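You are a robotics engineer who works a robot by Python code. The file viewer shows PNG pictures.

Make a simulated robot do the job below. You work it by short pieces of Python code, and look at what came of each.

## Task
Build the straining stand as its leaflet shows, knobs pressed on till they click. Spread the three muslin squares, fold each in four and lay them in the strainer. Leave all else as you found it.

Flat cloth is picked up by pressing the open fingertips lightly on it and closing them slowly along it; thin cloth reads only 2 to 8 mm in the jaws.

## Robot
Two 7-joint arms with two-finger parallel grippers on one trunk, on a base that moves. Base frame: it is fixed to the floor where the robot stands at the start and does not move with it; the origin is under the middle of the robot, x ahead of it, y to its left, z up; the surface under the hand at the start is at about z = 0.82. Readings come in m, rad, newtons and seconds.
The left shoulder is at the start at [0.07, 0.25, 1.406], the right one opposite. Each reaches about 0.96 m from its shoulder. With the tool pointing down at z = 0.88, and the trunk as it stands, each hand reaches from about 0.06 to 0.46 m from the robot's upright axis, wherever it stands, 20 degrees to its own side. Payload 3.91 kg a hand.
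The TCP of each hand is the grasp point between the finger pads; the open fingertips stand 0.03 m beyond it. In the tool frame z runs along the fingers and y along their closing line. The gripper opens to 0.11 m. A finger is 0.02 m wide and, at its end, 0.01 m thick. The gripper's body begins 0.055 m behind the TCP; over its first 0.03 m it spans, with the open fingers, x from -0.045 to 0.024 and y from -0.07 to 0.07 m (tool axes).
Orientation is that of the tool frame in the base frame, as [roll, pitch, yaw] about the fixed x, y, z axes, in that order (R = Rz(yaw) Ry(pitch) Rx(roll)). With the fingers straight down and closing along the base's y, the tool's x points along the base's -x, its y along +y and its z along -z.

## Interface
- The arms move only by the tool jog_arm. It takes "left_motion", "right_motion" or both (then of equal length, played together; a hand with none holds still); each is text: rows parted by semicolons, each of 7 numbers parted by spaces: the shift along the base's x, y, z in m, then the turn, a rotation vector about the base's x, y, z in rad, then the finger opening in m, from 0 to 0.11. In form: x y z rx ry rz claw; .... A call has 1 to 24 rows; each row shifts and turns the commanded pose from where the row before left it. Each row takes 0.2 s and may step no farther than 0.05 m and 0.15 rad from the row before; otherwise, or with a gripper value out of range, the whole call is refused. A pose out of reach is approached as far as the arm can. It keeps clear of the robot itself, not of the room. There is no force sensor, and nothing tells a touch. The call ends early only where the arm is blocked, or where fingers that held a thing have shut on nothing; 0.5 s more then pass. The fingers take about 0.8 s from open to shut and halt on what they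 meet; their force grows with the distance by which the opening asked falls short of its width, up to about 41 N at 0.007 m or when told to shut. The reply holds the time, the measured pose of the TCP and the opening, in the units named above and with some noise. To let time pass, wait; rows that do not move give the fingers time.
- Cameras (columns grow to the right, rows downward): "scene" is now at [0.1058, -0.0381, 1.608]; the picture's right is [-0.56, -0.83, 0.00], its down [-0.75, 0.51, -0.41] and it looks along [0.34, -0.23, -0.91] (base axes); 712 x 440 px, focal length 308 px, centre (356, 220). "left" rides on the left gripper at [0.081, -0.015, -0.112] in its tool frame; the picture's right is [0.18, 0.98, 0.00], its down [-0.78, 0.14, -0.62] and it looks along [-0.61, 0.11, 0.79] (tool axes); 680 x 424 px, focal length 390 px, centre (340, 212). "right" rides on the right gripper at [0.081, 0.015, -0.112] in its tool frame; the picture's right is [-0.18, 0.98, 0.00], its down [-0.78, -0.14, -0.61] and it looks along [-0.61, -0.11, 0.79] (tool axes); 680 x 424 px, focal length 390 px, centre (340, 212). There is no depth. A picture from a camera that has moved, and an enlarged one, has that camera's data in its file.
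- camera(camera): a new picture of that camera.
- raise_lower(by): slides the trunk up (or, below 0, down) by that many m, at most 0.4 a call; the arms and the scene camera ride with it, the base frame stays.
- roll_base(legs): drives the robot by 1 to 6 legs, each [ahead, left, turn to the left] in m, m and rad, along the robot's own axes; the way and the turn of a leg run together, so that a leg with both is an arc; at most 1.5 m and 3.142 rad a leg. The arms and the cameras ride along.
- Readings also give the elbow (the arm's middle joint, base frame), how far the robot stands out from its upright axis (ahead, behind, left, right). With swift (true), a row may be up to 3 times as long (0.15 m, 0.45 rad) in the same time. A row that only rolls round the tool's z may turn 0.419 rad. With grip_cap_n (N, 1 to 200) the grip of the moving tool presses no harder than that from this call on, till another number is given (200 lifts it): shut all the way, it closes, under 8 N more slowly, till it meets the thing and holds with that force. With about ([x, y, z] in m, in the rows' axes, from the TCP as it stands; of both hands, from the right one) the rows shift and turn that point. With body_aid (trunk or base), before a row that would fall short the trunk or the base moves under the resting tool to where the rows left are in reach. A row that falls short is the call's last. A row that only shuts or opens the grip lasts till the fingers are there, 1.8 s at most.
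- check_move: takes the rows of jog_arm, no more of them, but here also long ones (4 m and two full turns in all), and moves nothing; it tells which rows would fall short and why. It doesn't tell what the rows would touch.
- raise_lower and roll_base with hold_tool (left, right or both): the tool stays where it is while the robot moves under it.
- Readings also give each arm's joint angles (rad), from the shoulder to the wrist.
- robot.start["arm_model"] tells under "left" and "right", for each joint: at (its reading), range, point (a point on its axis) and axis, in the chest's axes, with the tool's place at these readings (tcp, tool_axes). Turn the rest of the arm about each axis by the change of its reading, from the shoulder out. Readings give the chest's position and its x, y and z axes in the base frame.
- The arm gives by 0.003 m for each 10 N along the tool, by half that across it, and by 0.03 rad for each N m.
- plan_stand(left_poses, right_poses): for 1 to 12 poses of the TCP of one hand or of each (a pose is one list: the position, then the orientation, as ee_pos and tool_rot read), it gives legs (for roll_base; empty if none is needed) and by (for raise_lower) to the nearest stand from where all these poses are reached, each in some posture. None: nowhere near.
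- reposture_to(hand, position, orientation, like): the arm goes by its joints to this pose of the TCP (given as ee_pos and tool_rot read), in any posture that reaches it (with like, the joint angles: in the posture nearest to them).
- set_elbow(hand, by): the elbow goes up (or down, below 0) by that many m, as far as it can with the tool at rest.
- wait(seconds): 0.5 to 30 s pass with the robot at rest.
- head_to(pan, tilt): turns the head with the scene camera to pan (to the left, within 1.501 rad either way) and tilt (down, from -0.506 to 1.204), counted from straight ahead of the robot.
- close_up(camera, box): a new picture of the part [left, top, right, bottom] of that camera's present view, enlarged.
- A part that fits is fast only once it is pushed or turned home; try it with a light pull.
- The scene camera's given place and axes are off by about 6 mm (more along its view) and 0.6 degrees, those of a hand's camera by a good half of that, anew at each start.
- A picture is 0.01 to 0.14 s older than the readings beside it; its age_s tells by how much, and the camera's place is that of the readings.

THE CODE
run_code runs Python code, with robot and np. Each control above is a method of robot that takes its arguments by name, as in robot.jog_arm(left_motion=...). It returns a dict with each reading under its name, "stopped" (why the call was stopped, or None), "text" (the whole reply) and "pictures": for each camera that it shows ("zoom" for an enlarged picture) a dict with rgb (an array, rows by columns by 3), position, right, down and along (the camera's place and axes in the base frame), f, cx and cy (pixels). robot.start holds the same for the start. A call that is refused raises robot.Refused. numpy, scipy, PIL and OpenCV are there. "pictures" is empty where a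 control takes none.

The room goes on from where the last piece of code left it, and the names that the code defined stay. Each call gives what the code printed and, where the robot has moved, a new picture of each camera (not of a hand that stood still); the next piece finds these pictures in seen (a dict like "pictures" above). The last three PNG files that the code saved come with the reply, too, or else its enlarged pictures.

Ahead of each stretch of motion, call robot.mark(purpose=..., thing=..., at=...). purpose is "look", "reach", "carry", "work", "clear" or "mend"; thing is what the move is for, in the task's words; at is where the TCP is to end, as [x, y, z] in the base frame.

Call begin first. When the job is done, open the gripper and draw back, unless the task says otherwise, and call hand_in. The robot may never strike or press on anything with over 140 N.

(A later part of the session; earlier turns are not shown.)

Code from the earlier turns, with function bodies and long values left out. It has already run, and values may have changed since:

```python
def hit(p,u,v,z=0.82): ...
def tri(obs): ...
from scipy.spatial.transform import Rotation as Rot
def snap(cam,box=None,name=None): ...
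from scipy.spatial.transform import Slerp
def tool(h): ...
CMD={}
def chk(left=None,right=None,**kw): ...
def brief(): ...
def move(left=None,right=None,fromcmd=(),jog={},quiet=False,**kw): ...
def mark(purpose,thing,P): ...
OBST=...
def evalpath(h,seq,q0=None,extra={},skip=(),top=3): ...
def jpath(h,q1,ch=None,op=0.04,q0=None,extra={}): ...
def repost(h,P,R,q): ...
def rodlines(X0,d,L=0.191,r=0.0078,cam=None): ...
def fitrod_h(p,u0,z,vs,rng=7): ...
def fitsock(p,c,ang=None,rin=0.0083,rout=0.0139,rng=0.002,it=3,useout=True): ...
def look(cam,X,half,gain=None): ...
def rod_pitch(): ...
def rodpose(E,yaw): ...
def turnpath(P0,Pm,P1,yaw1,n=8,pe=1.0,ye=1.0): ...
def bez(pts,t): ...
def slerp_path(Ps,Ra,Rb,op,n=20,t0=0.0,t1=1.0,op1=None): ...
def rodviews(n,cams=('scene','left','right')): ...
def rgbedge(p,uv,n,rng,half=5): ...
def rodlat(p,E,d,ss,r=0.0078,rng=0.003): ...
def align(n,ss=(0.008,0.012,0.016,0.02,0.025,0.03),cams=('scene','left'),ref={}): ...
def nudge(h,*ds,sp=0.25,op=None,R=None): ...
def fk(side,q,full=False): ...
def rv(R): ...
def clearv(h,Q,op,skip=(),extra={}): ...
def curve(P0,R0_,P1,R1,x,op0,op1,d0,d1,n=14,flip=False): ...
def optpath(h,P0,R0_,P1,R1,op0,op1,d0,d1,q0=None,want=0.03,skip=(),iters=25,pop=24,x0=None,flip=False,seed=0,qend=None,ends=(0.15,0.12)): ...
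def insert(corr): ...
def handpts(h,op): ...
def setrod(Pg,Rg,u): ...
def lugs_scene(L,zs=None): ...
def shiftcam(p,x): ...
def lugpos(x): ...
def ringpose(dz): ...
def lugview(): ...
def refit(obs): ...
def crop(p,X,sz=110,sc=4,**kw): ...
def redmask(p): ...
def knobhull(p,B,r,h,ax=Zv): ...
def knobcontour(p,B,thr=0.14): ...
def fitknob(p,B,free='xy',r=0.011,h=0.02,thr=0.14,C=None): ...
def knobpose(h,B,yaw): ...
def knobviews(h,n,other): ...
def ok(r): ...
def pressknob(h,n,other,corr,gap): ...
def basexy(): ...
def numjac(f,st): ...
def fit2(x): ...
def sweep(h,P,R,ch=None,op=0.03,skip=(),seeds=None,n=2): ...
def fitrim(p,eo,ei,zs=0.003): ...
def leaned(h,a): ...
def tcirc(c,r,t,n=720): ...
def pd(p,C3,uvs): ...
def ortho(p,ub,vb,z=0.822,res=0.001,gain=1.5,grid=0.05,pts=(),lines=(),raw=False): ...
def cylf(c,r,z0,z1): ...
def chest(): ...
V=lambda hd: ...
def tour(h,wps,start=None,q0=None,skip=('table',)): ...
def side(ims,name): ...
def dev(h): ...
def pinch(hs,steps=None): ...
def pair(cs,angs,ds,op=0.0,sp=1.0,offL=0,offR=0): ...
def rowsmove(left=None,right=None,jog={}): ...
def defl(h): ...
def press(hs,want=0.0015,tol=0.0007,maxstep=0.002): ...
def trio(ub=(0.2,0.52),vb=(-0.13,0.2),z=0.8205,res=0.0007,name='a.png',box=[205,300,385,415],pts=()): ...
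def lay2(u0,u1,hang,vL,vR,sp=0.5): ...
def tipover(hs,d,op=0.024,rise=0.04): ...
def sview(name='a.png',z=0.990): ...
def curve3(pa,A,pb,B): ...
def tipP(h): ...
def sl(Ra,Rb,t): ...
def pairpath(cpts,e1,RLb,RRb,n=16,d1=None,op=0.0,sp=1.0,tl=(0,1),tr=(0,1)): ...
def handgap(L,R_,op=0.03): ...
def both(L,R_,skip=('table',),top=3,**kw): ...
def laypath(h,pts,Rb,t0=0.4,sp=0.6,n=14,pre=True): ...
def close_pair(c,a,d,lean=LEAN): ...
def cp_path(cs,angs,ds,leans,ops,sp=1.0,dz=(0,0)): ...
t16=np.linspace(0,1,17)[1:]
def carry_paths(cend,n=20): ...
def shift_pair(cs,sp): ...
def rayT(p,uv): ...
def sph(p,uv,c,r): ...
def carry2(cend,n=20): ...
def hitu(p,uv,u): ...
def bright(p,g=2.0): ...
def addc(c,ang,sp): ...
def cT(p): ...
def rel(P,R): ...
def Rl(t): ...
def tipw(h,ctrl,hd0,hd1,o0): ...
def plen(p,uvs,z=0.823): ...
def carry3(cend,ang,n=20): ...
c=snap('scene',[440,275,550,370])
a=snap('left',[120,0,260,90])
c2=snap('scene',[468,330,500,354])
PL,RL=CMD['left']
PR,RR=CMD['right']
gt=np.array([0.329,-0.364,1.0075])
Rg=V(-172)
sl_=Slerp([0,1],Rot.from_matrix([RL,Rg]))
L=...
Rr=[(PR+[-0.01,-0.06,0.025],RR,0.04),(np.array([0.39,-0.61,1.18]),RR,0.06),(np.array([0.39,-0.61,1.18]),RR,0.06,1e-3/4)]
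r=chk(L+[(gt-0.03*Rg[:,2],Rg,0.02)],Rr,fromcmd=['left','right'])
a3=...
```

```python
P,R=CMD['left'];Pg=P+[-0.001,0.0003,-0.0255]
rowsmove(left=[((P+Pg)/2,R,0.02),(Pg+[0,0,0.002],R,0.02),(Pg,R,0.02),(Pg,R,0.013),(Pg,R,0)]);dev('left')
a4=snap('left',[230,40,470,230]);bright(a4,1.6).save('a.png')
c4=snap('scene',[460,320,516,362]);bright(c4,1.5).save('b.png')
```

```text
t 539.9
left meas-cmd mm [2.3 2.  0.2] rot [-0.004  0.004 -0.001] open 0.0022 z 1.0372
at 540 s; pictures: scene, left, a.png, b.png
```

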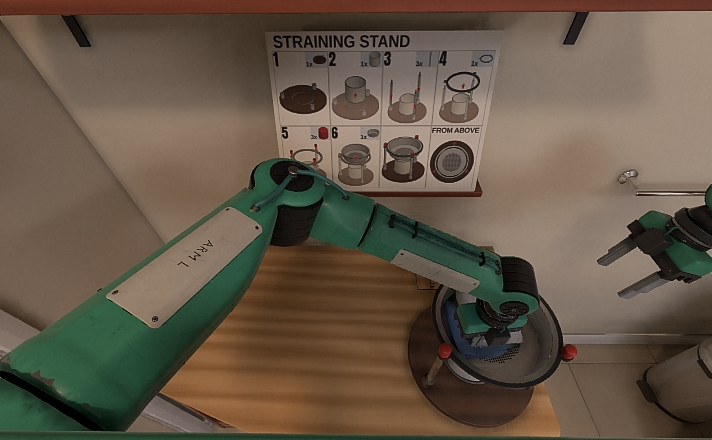

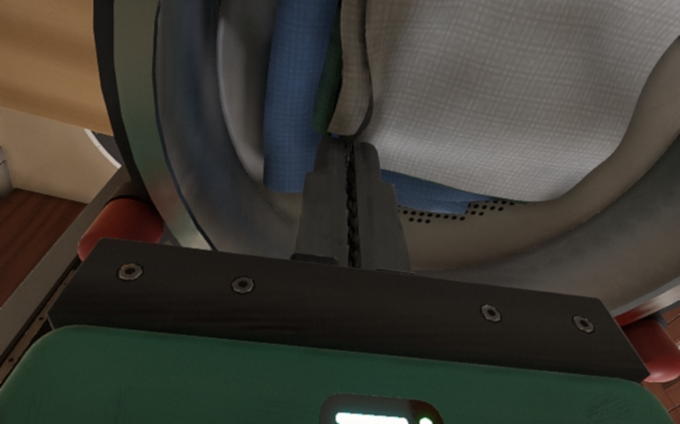

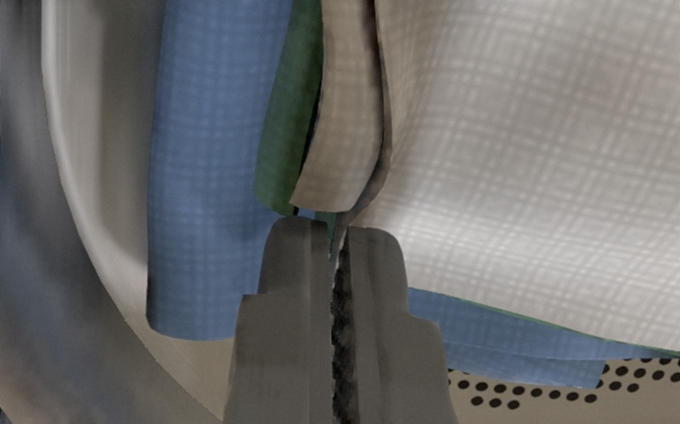

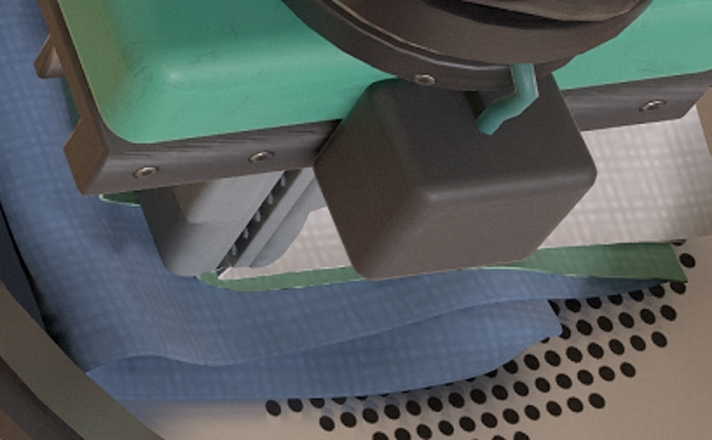

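```python
rowsmove(left=[(Pg+[0,0.001,0.006],R,0),(Pg+[0.001,0.004,0.014],R,0)]);dev('left')
a4=snap('left',[230,40,470,230]);bright(a4,1.6).save('a.png')
c4=snap('scene',[460,320,516,362]);bright(c4,1.5).save('b.png')
```

```text
t 540.9
left meas-cmd mm [ 2.   1.7 -0. ] rot [-0.003  0.004 -0.001] open 0.0022 z 1.051
at 541 s; pictures: scene, left, a.png, b.png
```

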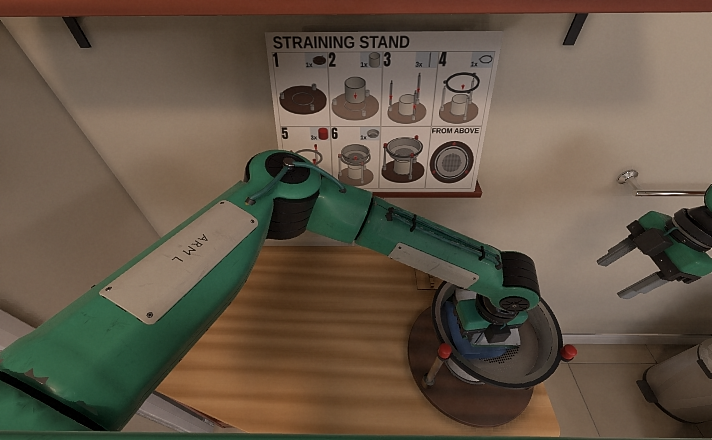

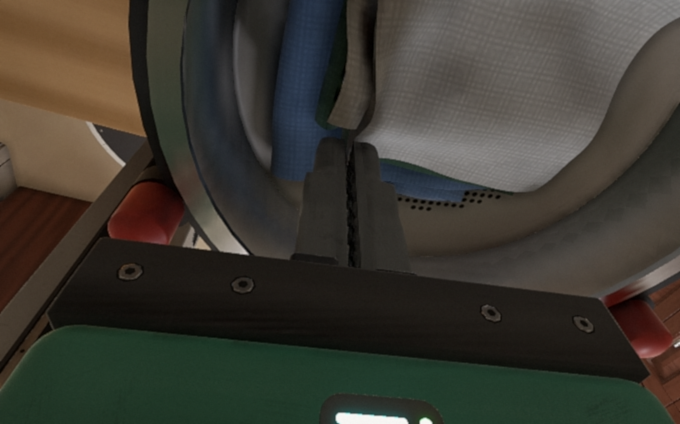

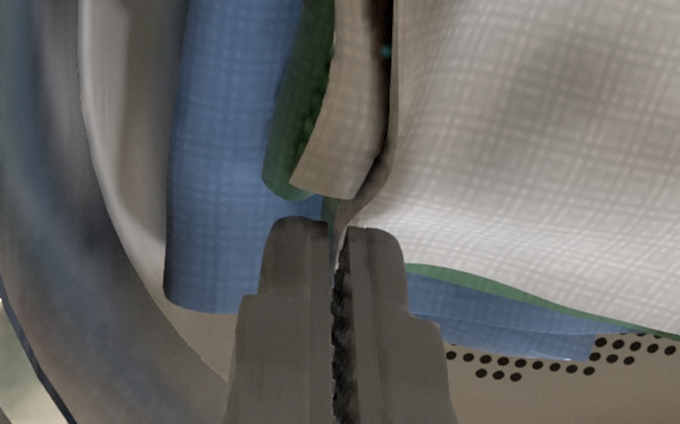

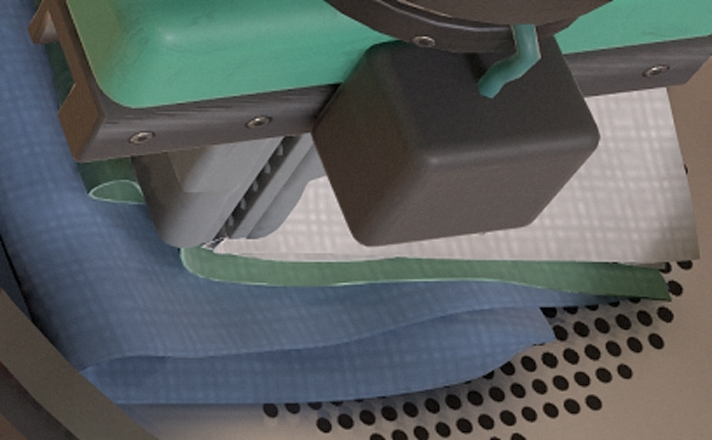

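```python
mark('mend','white muslin square',Pg+[0.009,0.021,0.010])
rowsmove(left=[(Pg+[0.003,0.009,0.018],R,0),(Pg+[0.006,0.015,0.018],R,0),(Pg+[0.008,0.020,0.015],R,0),(Pg+[0.009,0.021,0.010],R,0)]);dev('left')
a4=snap('left');bright(a4,1.6).save('a.png')
c4=snap('scene',[440,275,550,370]);bright(c4,1.5).save('b.png')
```

```text
t 542.2
left meas-cmd mm [2.4 1.5 0. ] rot [-0.004  0.005 -0.002] open 0.0022 z 1.047
at 542 s; pictures: scene, left, a.png, b.png
```

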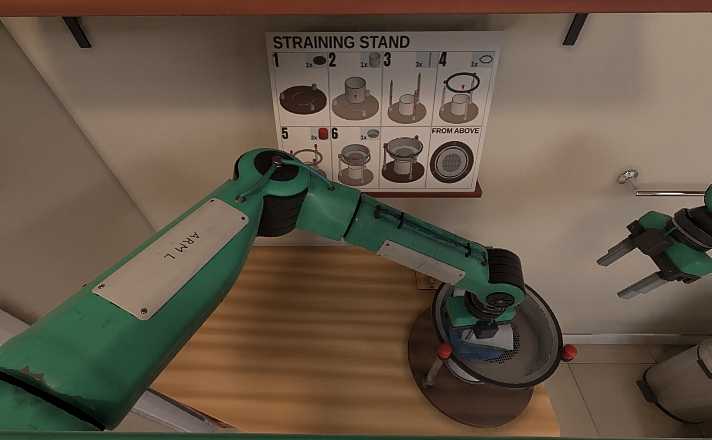

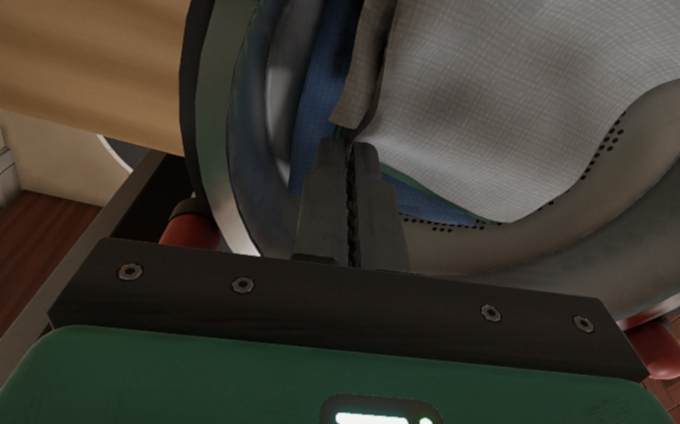

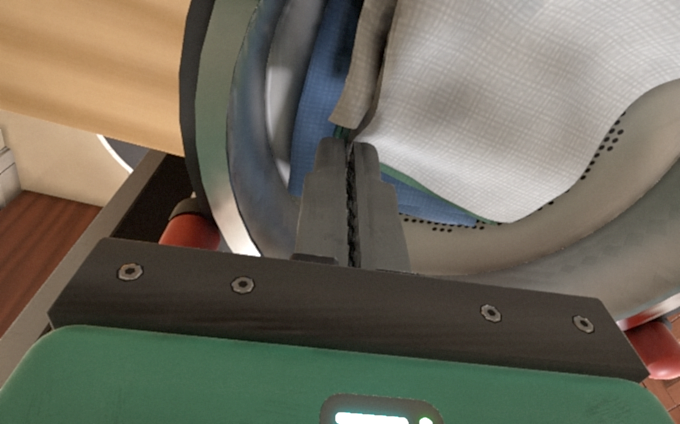

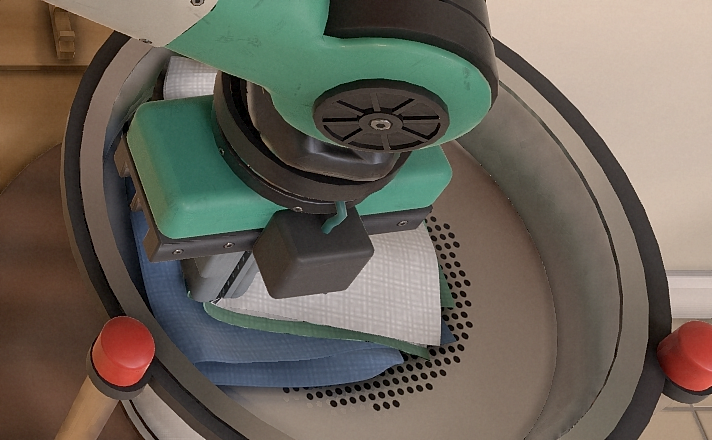

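```python
P,R=CMD['left']
mark('clear','white muslin square',P+[0.0,0.02,0.10])
rowsmove(left=[(P+[0,0,-0.002],R,0),(P+[0,0,-0.002],R,0.014),(P+[0,0.001,0.003],R,0.018),(P+[0,0.002,0.02],R,0.018),(P+[0,0.006,0.05],R,0.02),(P+[0,0.02,0.085],R,0.02),(P+[0,0.04,0.11],R,0.02)]);brief()
pl=snap('left');ps=snap('scene',[420,260,580,400]);pr=snap('right')
side([ortho(q,(0.26,0.48),(-0.51,-0.30),z=1.005,res=0.0005,grid=0.02,gain=2.0) for q in (pl,ps,pr)],'a.png')
c5=snap('scene',[440,275,550,370]);bright(c5,1.4).save('b.png')
```

```text
t 544.9
left [ 0.3401 -0.2997  1.1573] z [ 0.0009 -0.0033 -1.    ] x [0.9904 0.1382 0.0004] open 0.0211 q [1.623, -0.134, -1.799, 1.695, 1.588, -1.328, -1.183] elb [0.4057 0.0561 1.4369]
right [ 0.3923 -0.609   1.1796] z [-0.0054  0.3126 -0.9499] x [ 0.001  -0.9499 -0.3126] open 0.0605 q [1.307, 1.559, -1.461, 1.902, 1.824, -1.33, -1.285] elb [ 0.0382 -0.7713  1.4169]
at 545 s; pictures: scene, left, a.png, b.png
```

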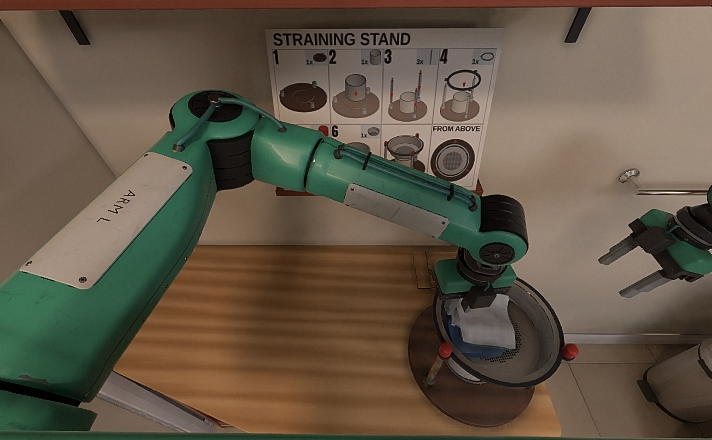

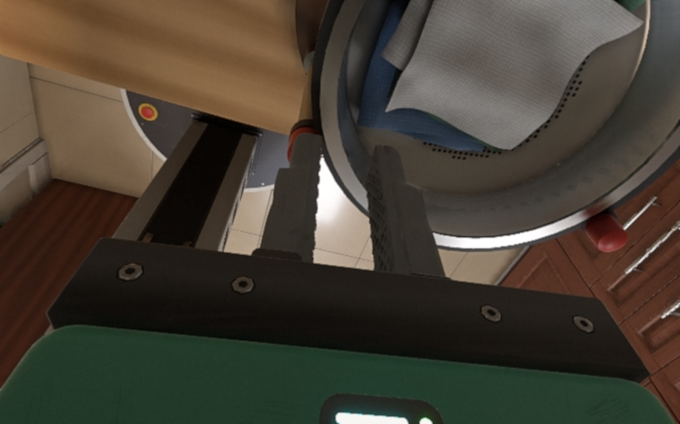

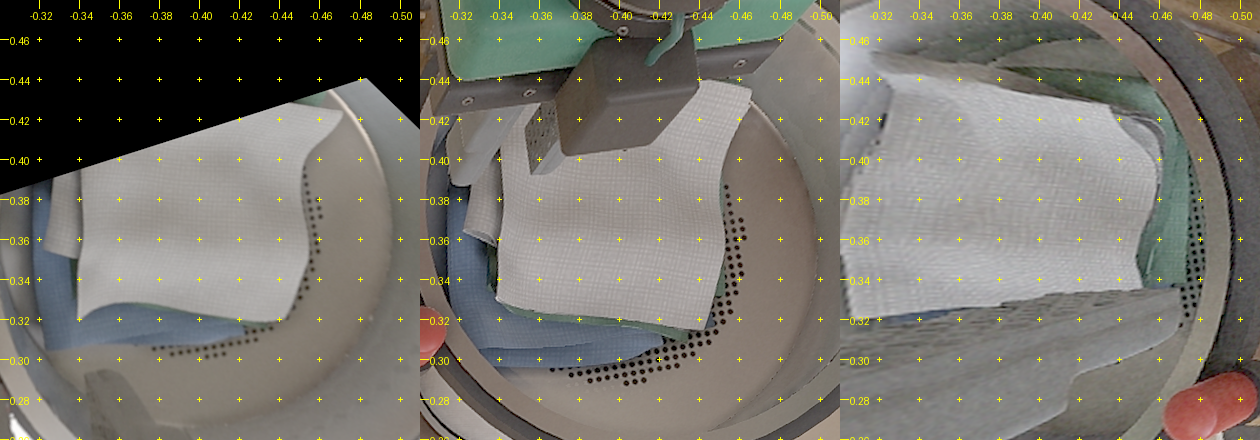

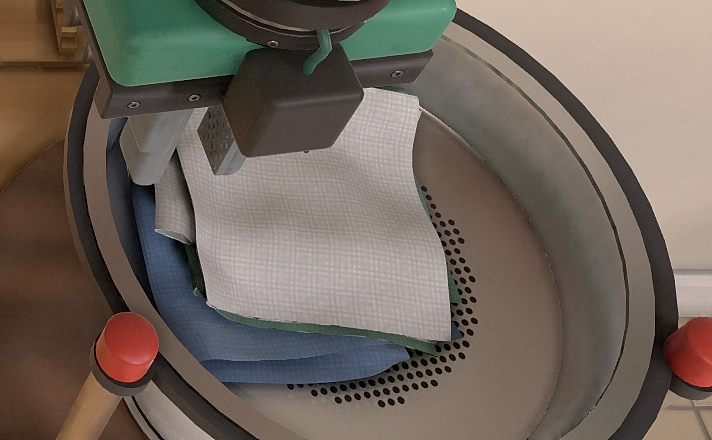

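```python
PL,RL=CMD['left'];PR,RR=CMD['right']
endL=np.array([0.30,-0.02,1.13]);endR=np.array([0.35,-0.66,1.20])
L=[(np.array([0.33,-0.20,1.155]),V(-165),0.05),(endL,V(-150),0.08)]
Rr=[(endR,RR,0.08)]
both(L,Rr,skip=('table',),top=3)
r=chk(L,Rr,fromcmd=['left','right'])
if ok(r):
    mark('clear','straining stand',endL)
    move(L,Rr,fromcmd=['left','right'])
    c6=snap('scene',[440,275,550,370]);bright(c6,1.4).save('a.png')
    c7=snap('scene',[390,235,600,435]);bright(c7,1.3).save('b.png')
    d=snap('right');bright(d,1.4).save('c.png')
```

```text
rows 8 err 0.000 jmargin [1.3  0.31 0.56 0.18 1.28 0.69 1.86] qend [ 1.66  0.55 -2.01  2.34  1.35 -1.24 -0.82] elb [0.36 0.32 1.45] [(('upper', 'shelf'), 0.029), (('fore', 'shelf'), 0.043), (('fing', 'r2'), 0.069)]
   rows 8 err 0.000 jmargin [1.65 0.87 1.1  0.62 0.99 0.63 1.58] qend [ 1.32  1.69 -1.45  1.89  1.87 -1.38 -1.42] elb [-0.01 -0.77  1.43] [(('fing', 'r3'), 0.12), (('fore', 'shelf'), 0.13), (('wrist', 'shelf'), 0.131)]
hand gap 0.251
8 rows: every row is in reach
8 rows, t 547.5
left [ 0.3019 -0.0173  1.1302] z [-0.0008 -0.0027 -1.    ] x [ 0.8693  0.4944 -0.002 ] open 0.0802 q [1.655, 0.565, -2.007, 2.339, 1.339, -1.241, -0.829] elb [0.3576 0.3275 1.4459]
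right [ 0.3517 -0.6579  1.2005] z [-0.007   0.3132 -0.9496] x [ 0.0002 -0.9497 -0.3133] open 0.0804 q [1.337, 1.691, -1.473, 1.894, 1.871, -1.382, -1.419] elb [-0.0139 -0.7712  1.434 ]
at 548 s; pictures: scene, right, left, a.png, b.png, c.png
```

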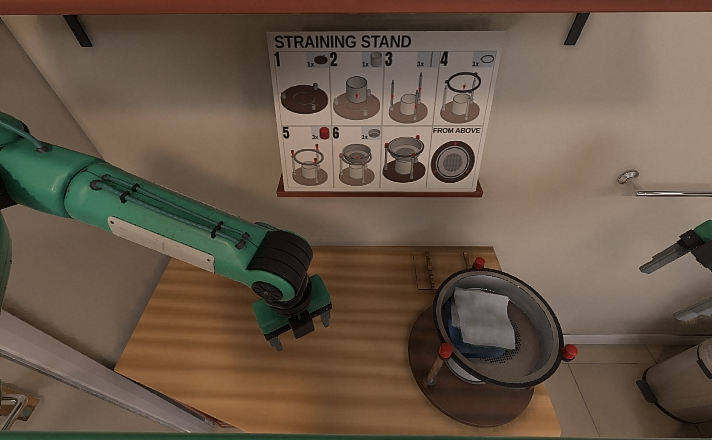

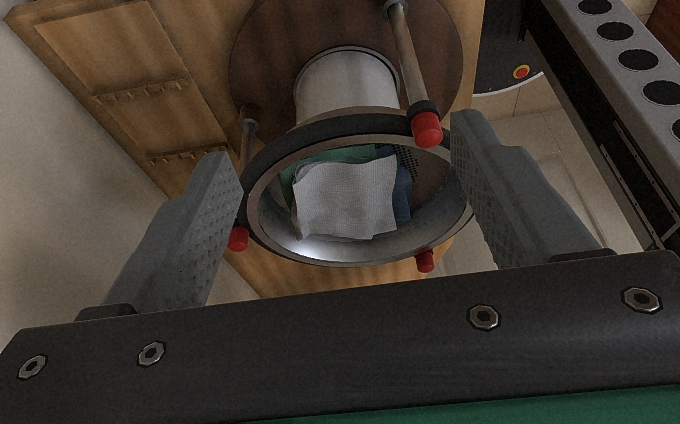

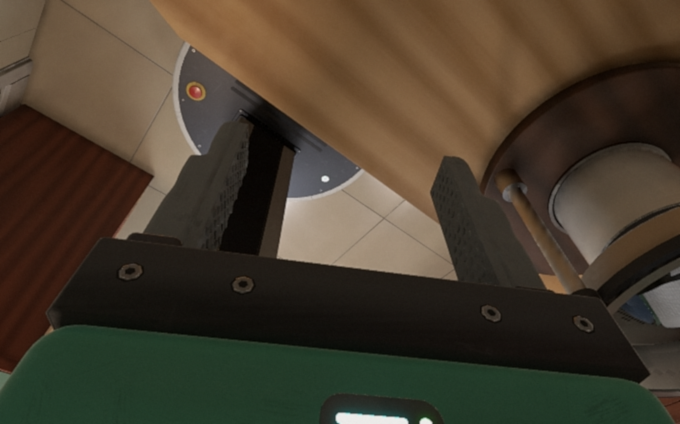

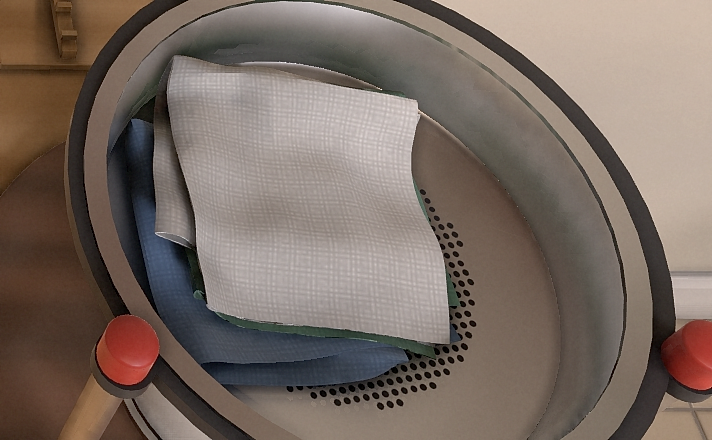

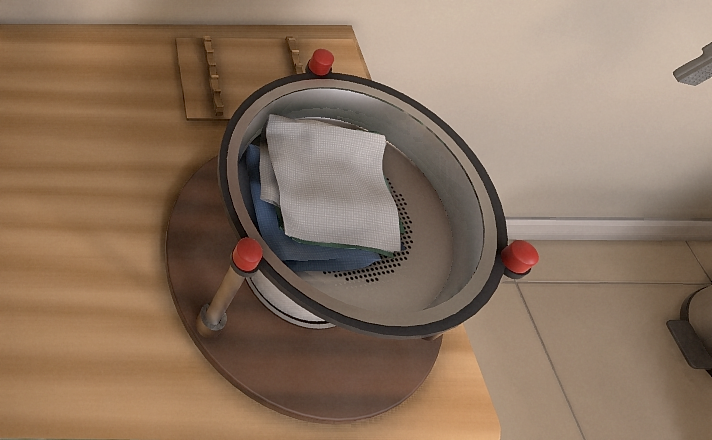

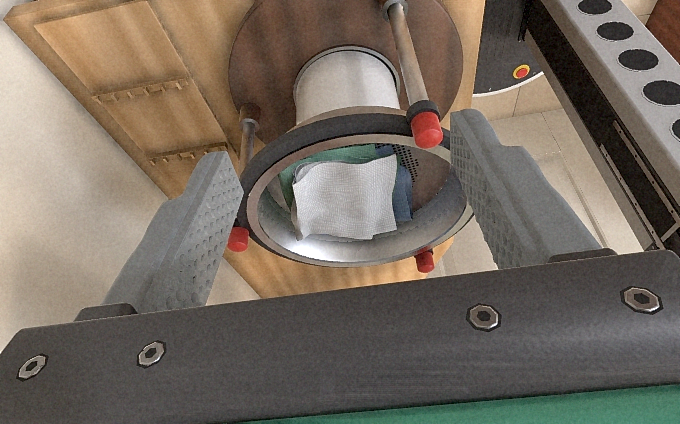

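```python
e1=snap('scene',[262,25,512,198]);bright(e1,1.2).save('a.png')
e2=snap('right',[255,125,455,260]);bright(e2,1.4).save('b.png')
print('white far-left corner',tri([(c6,(175,56)),(d,(300,237))]))
print('rim',[np.round(hit(c6,x,y,1.04),3) for x,y in ((110,150),(165,40))])
```

```text
white far-left corner (array([ 0.4473, -0.3447,  1.0202]), [array([0.8, 5.6]), array([-1.7,  1.2])])
rim [array([ 0.389, -0.298,  1.04 ]), array([ 0.447, -0.335,  1.04 ])]
at 548 s; pictures: a.png, b.png
```

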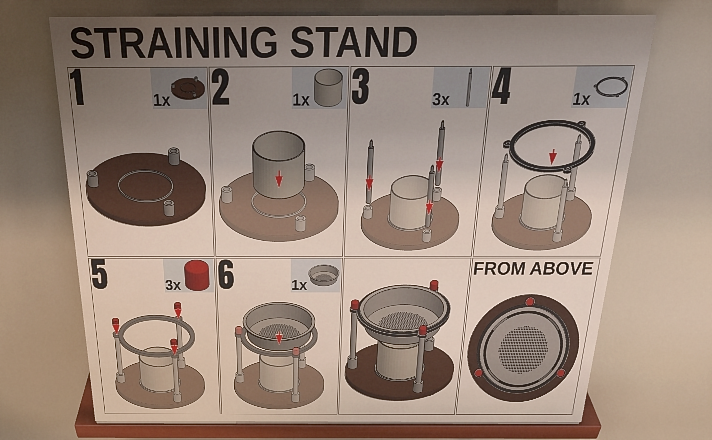

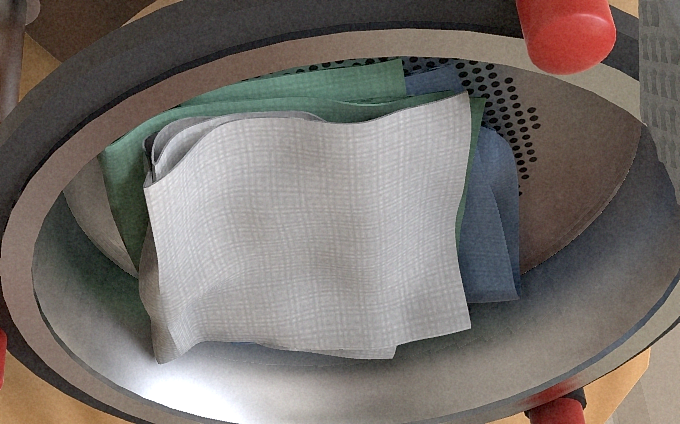

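Request:
hand_in()

```text
Handed in.
```

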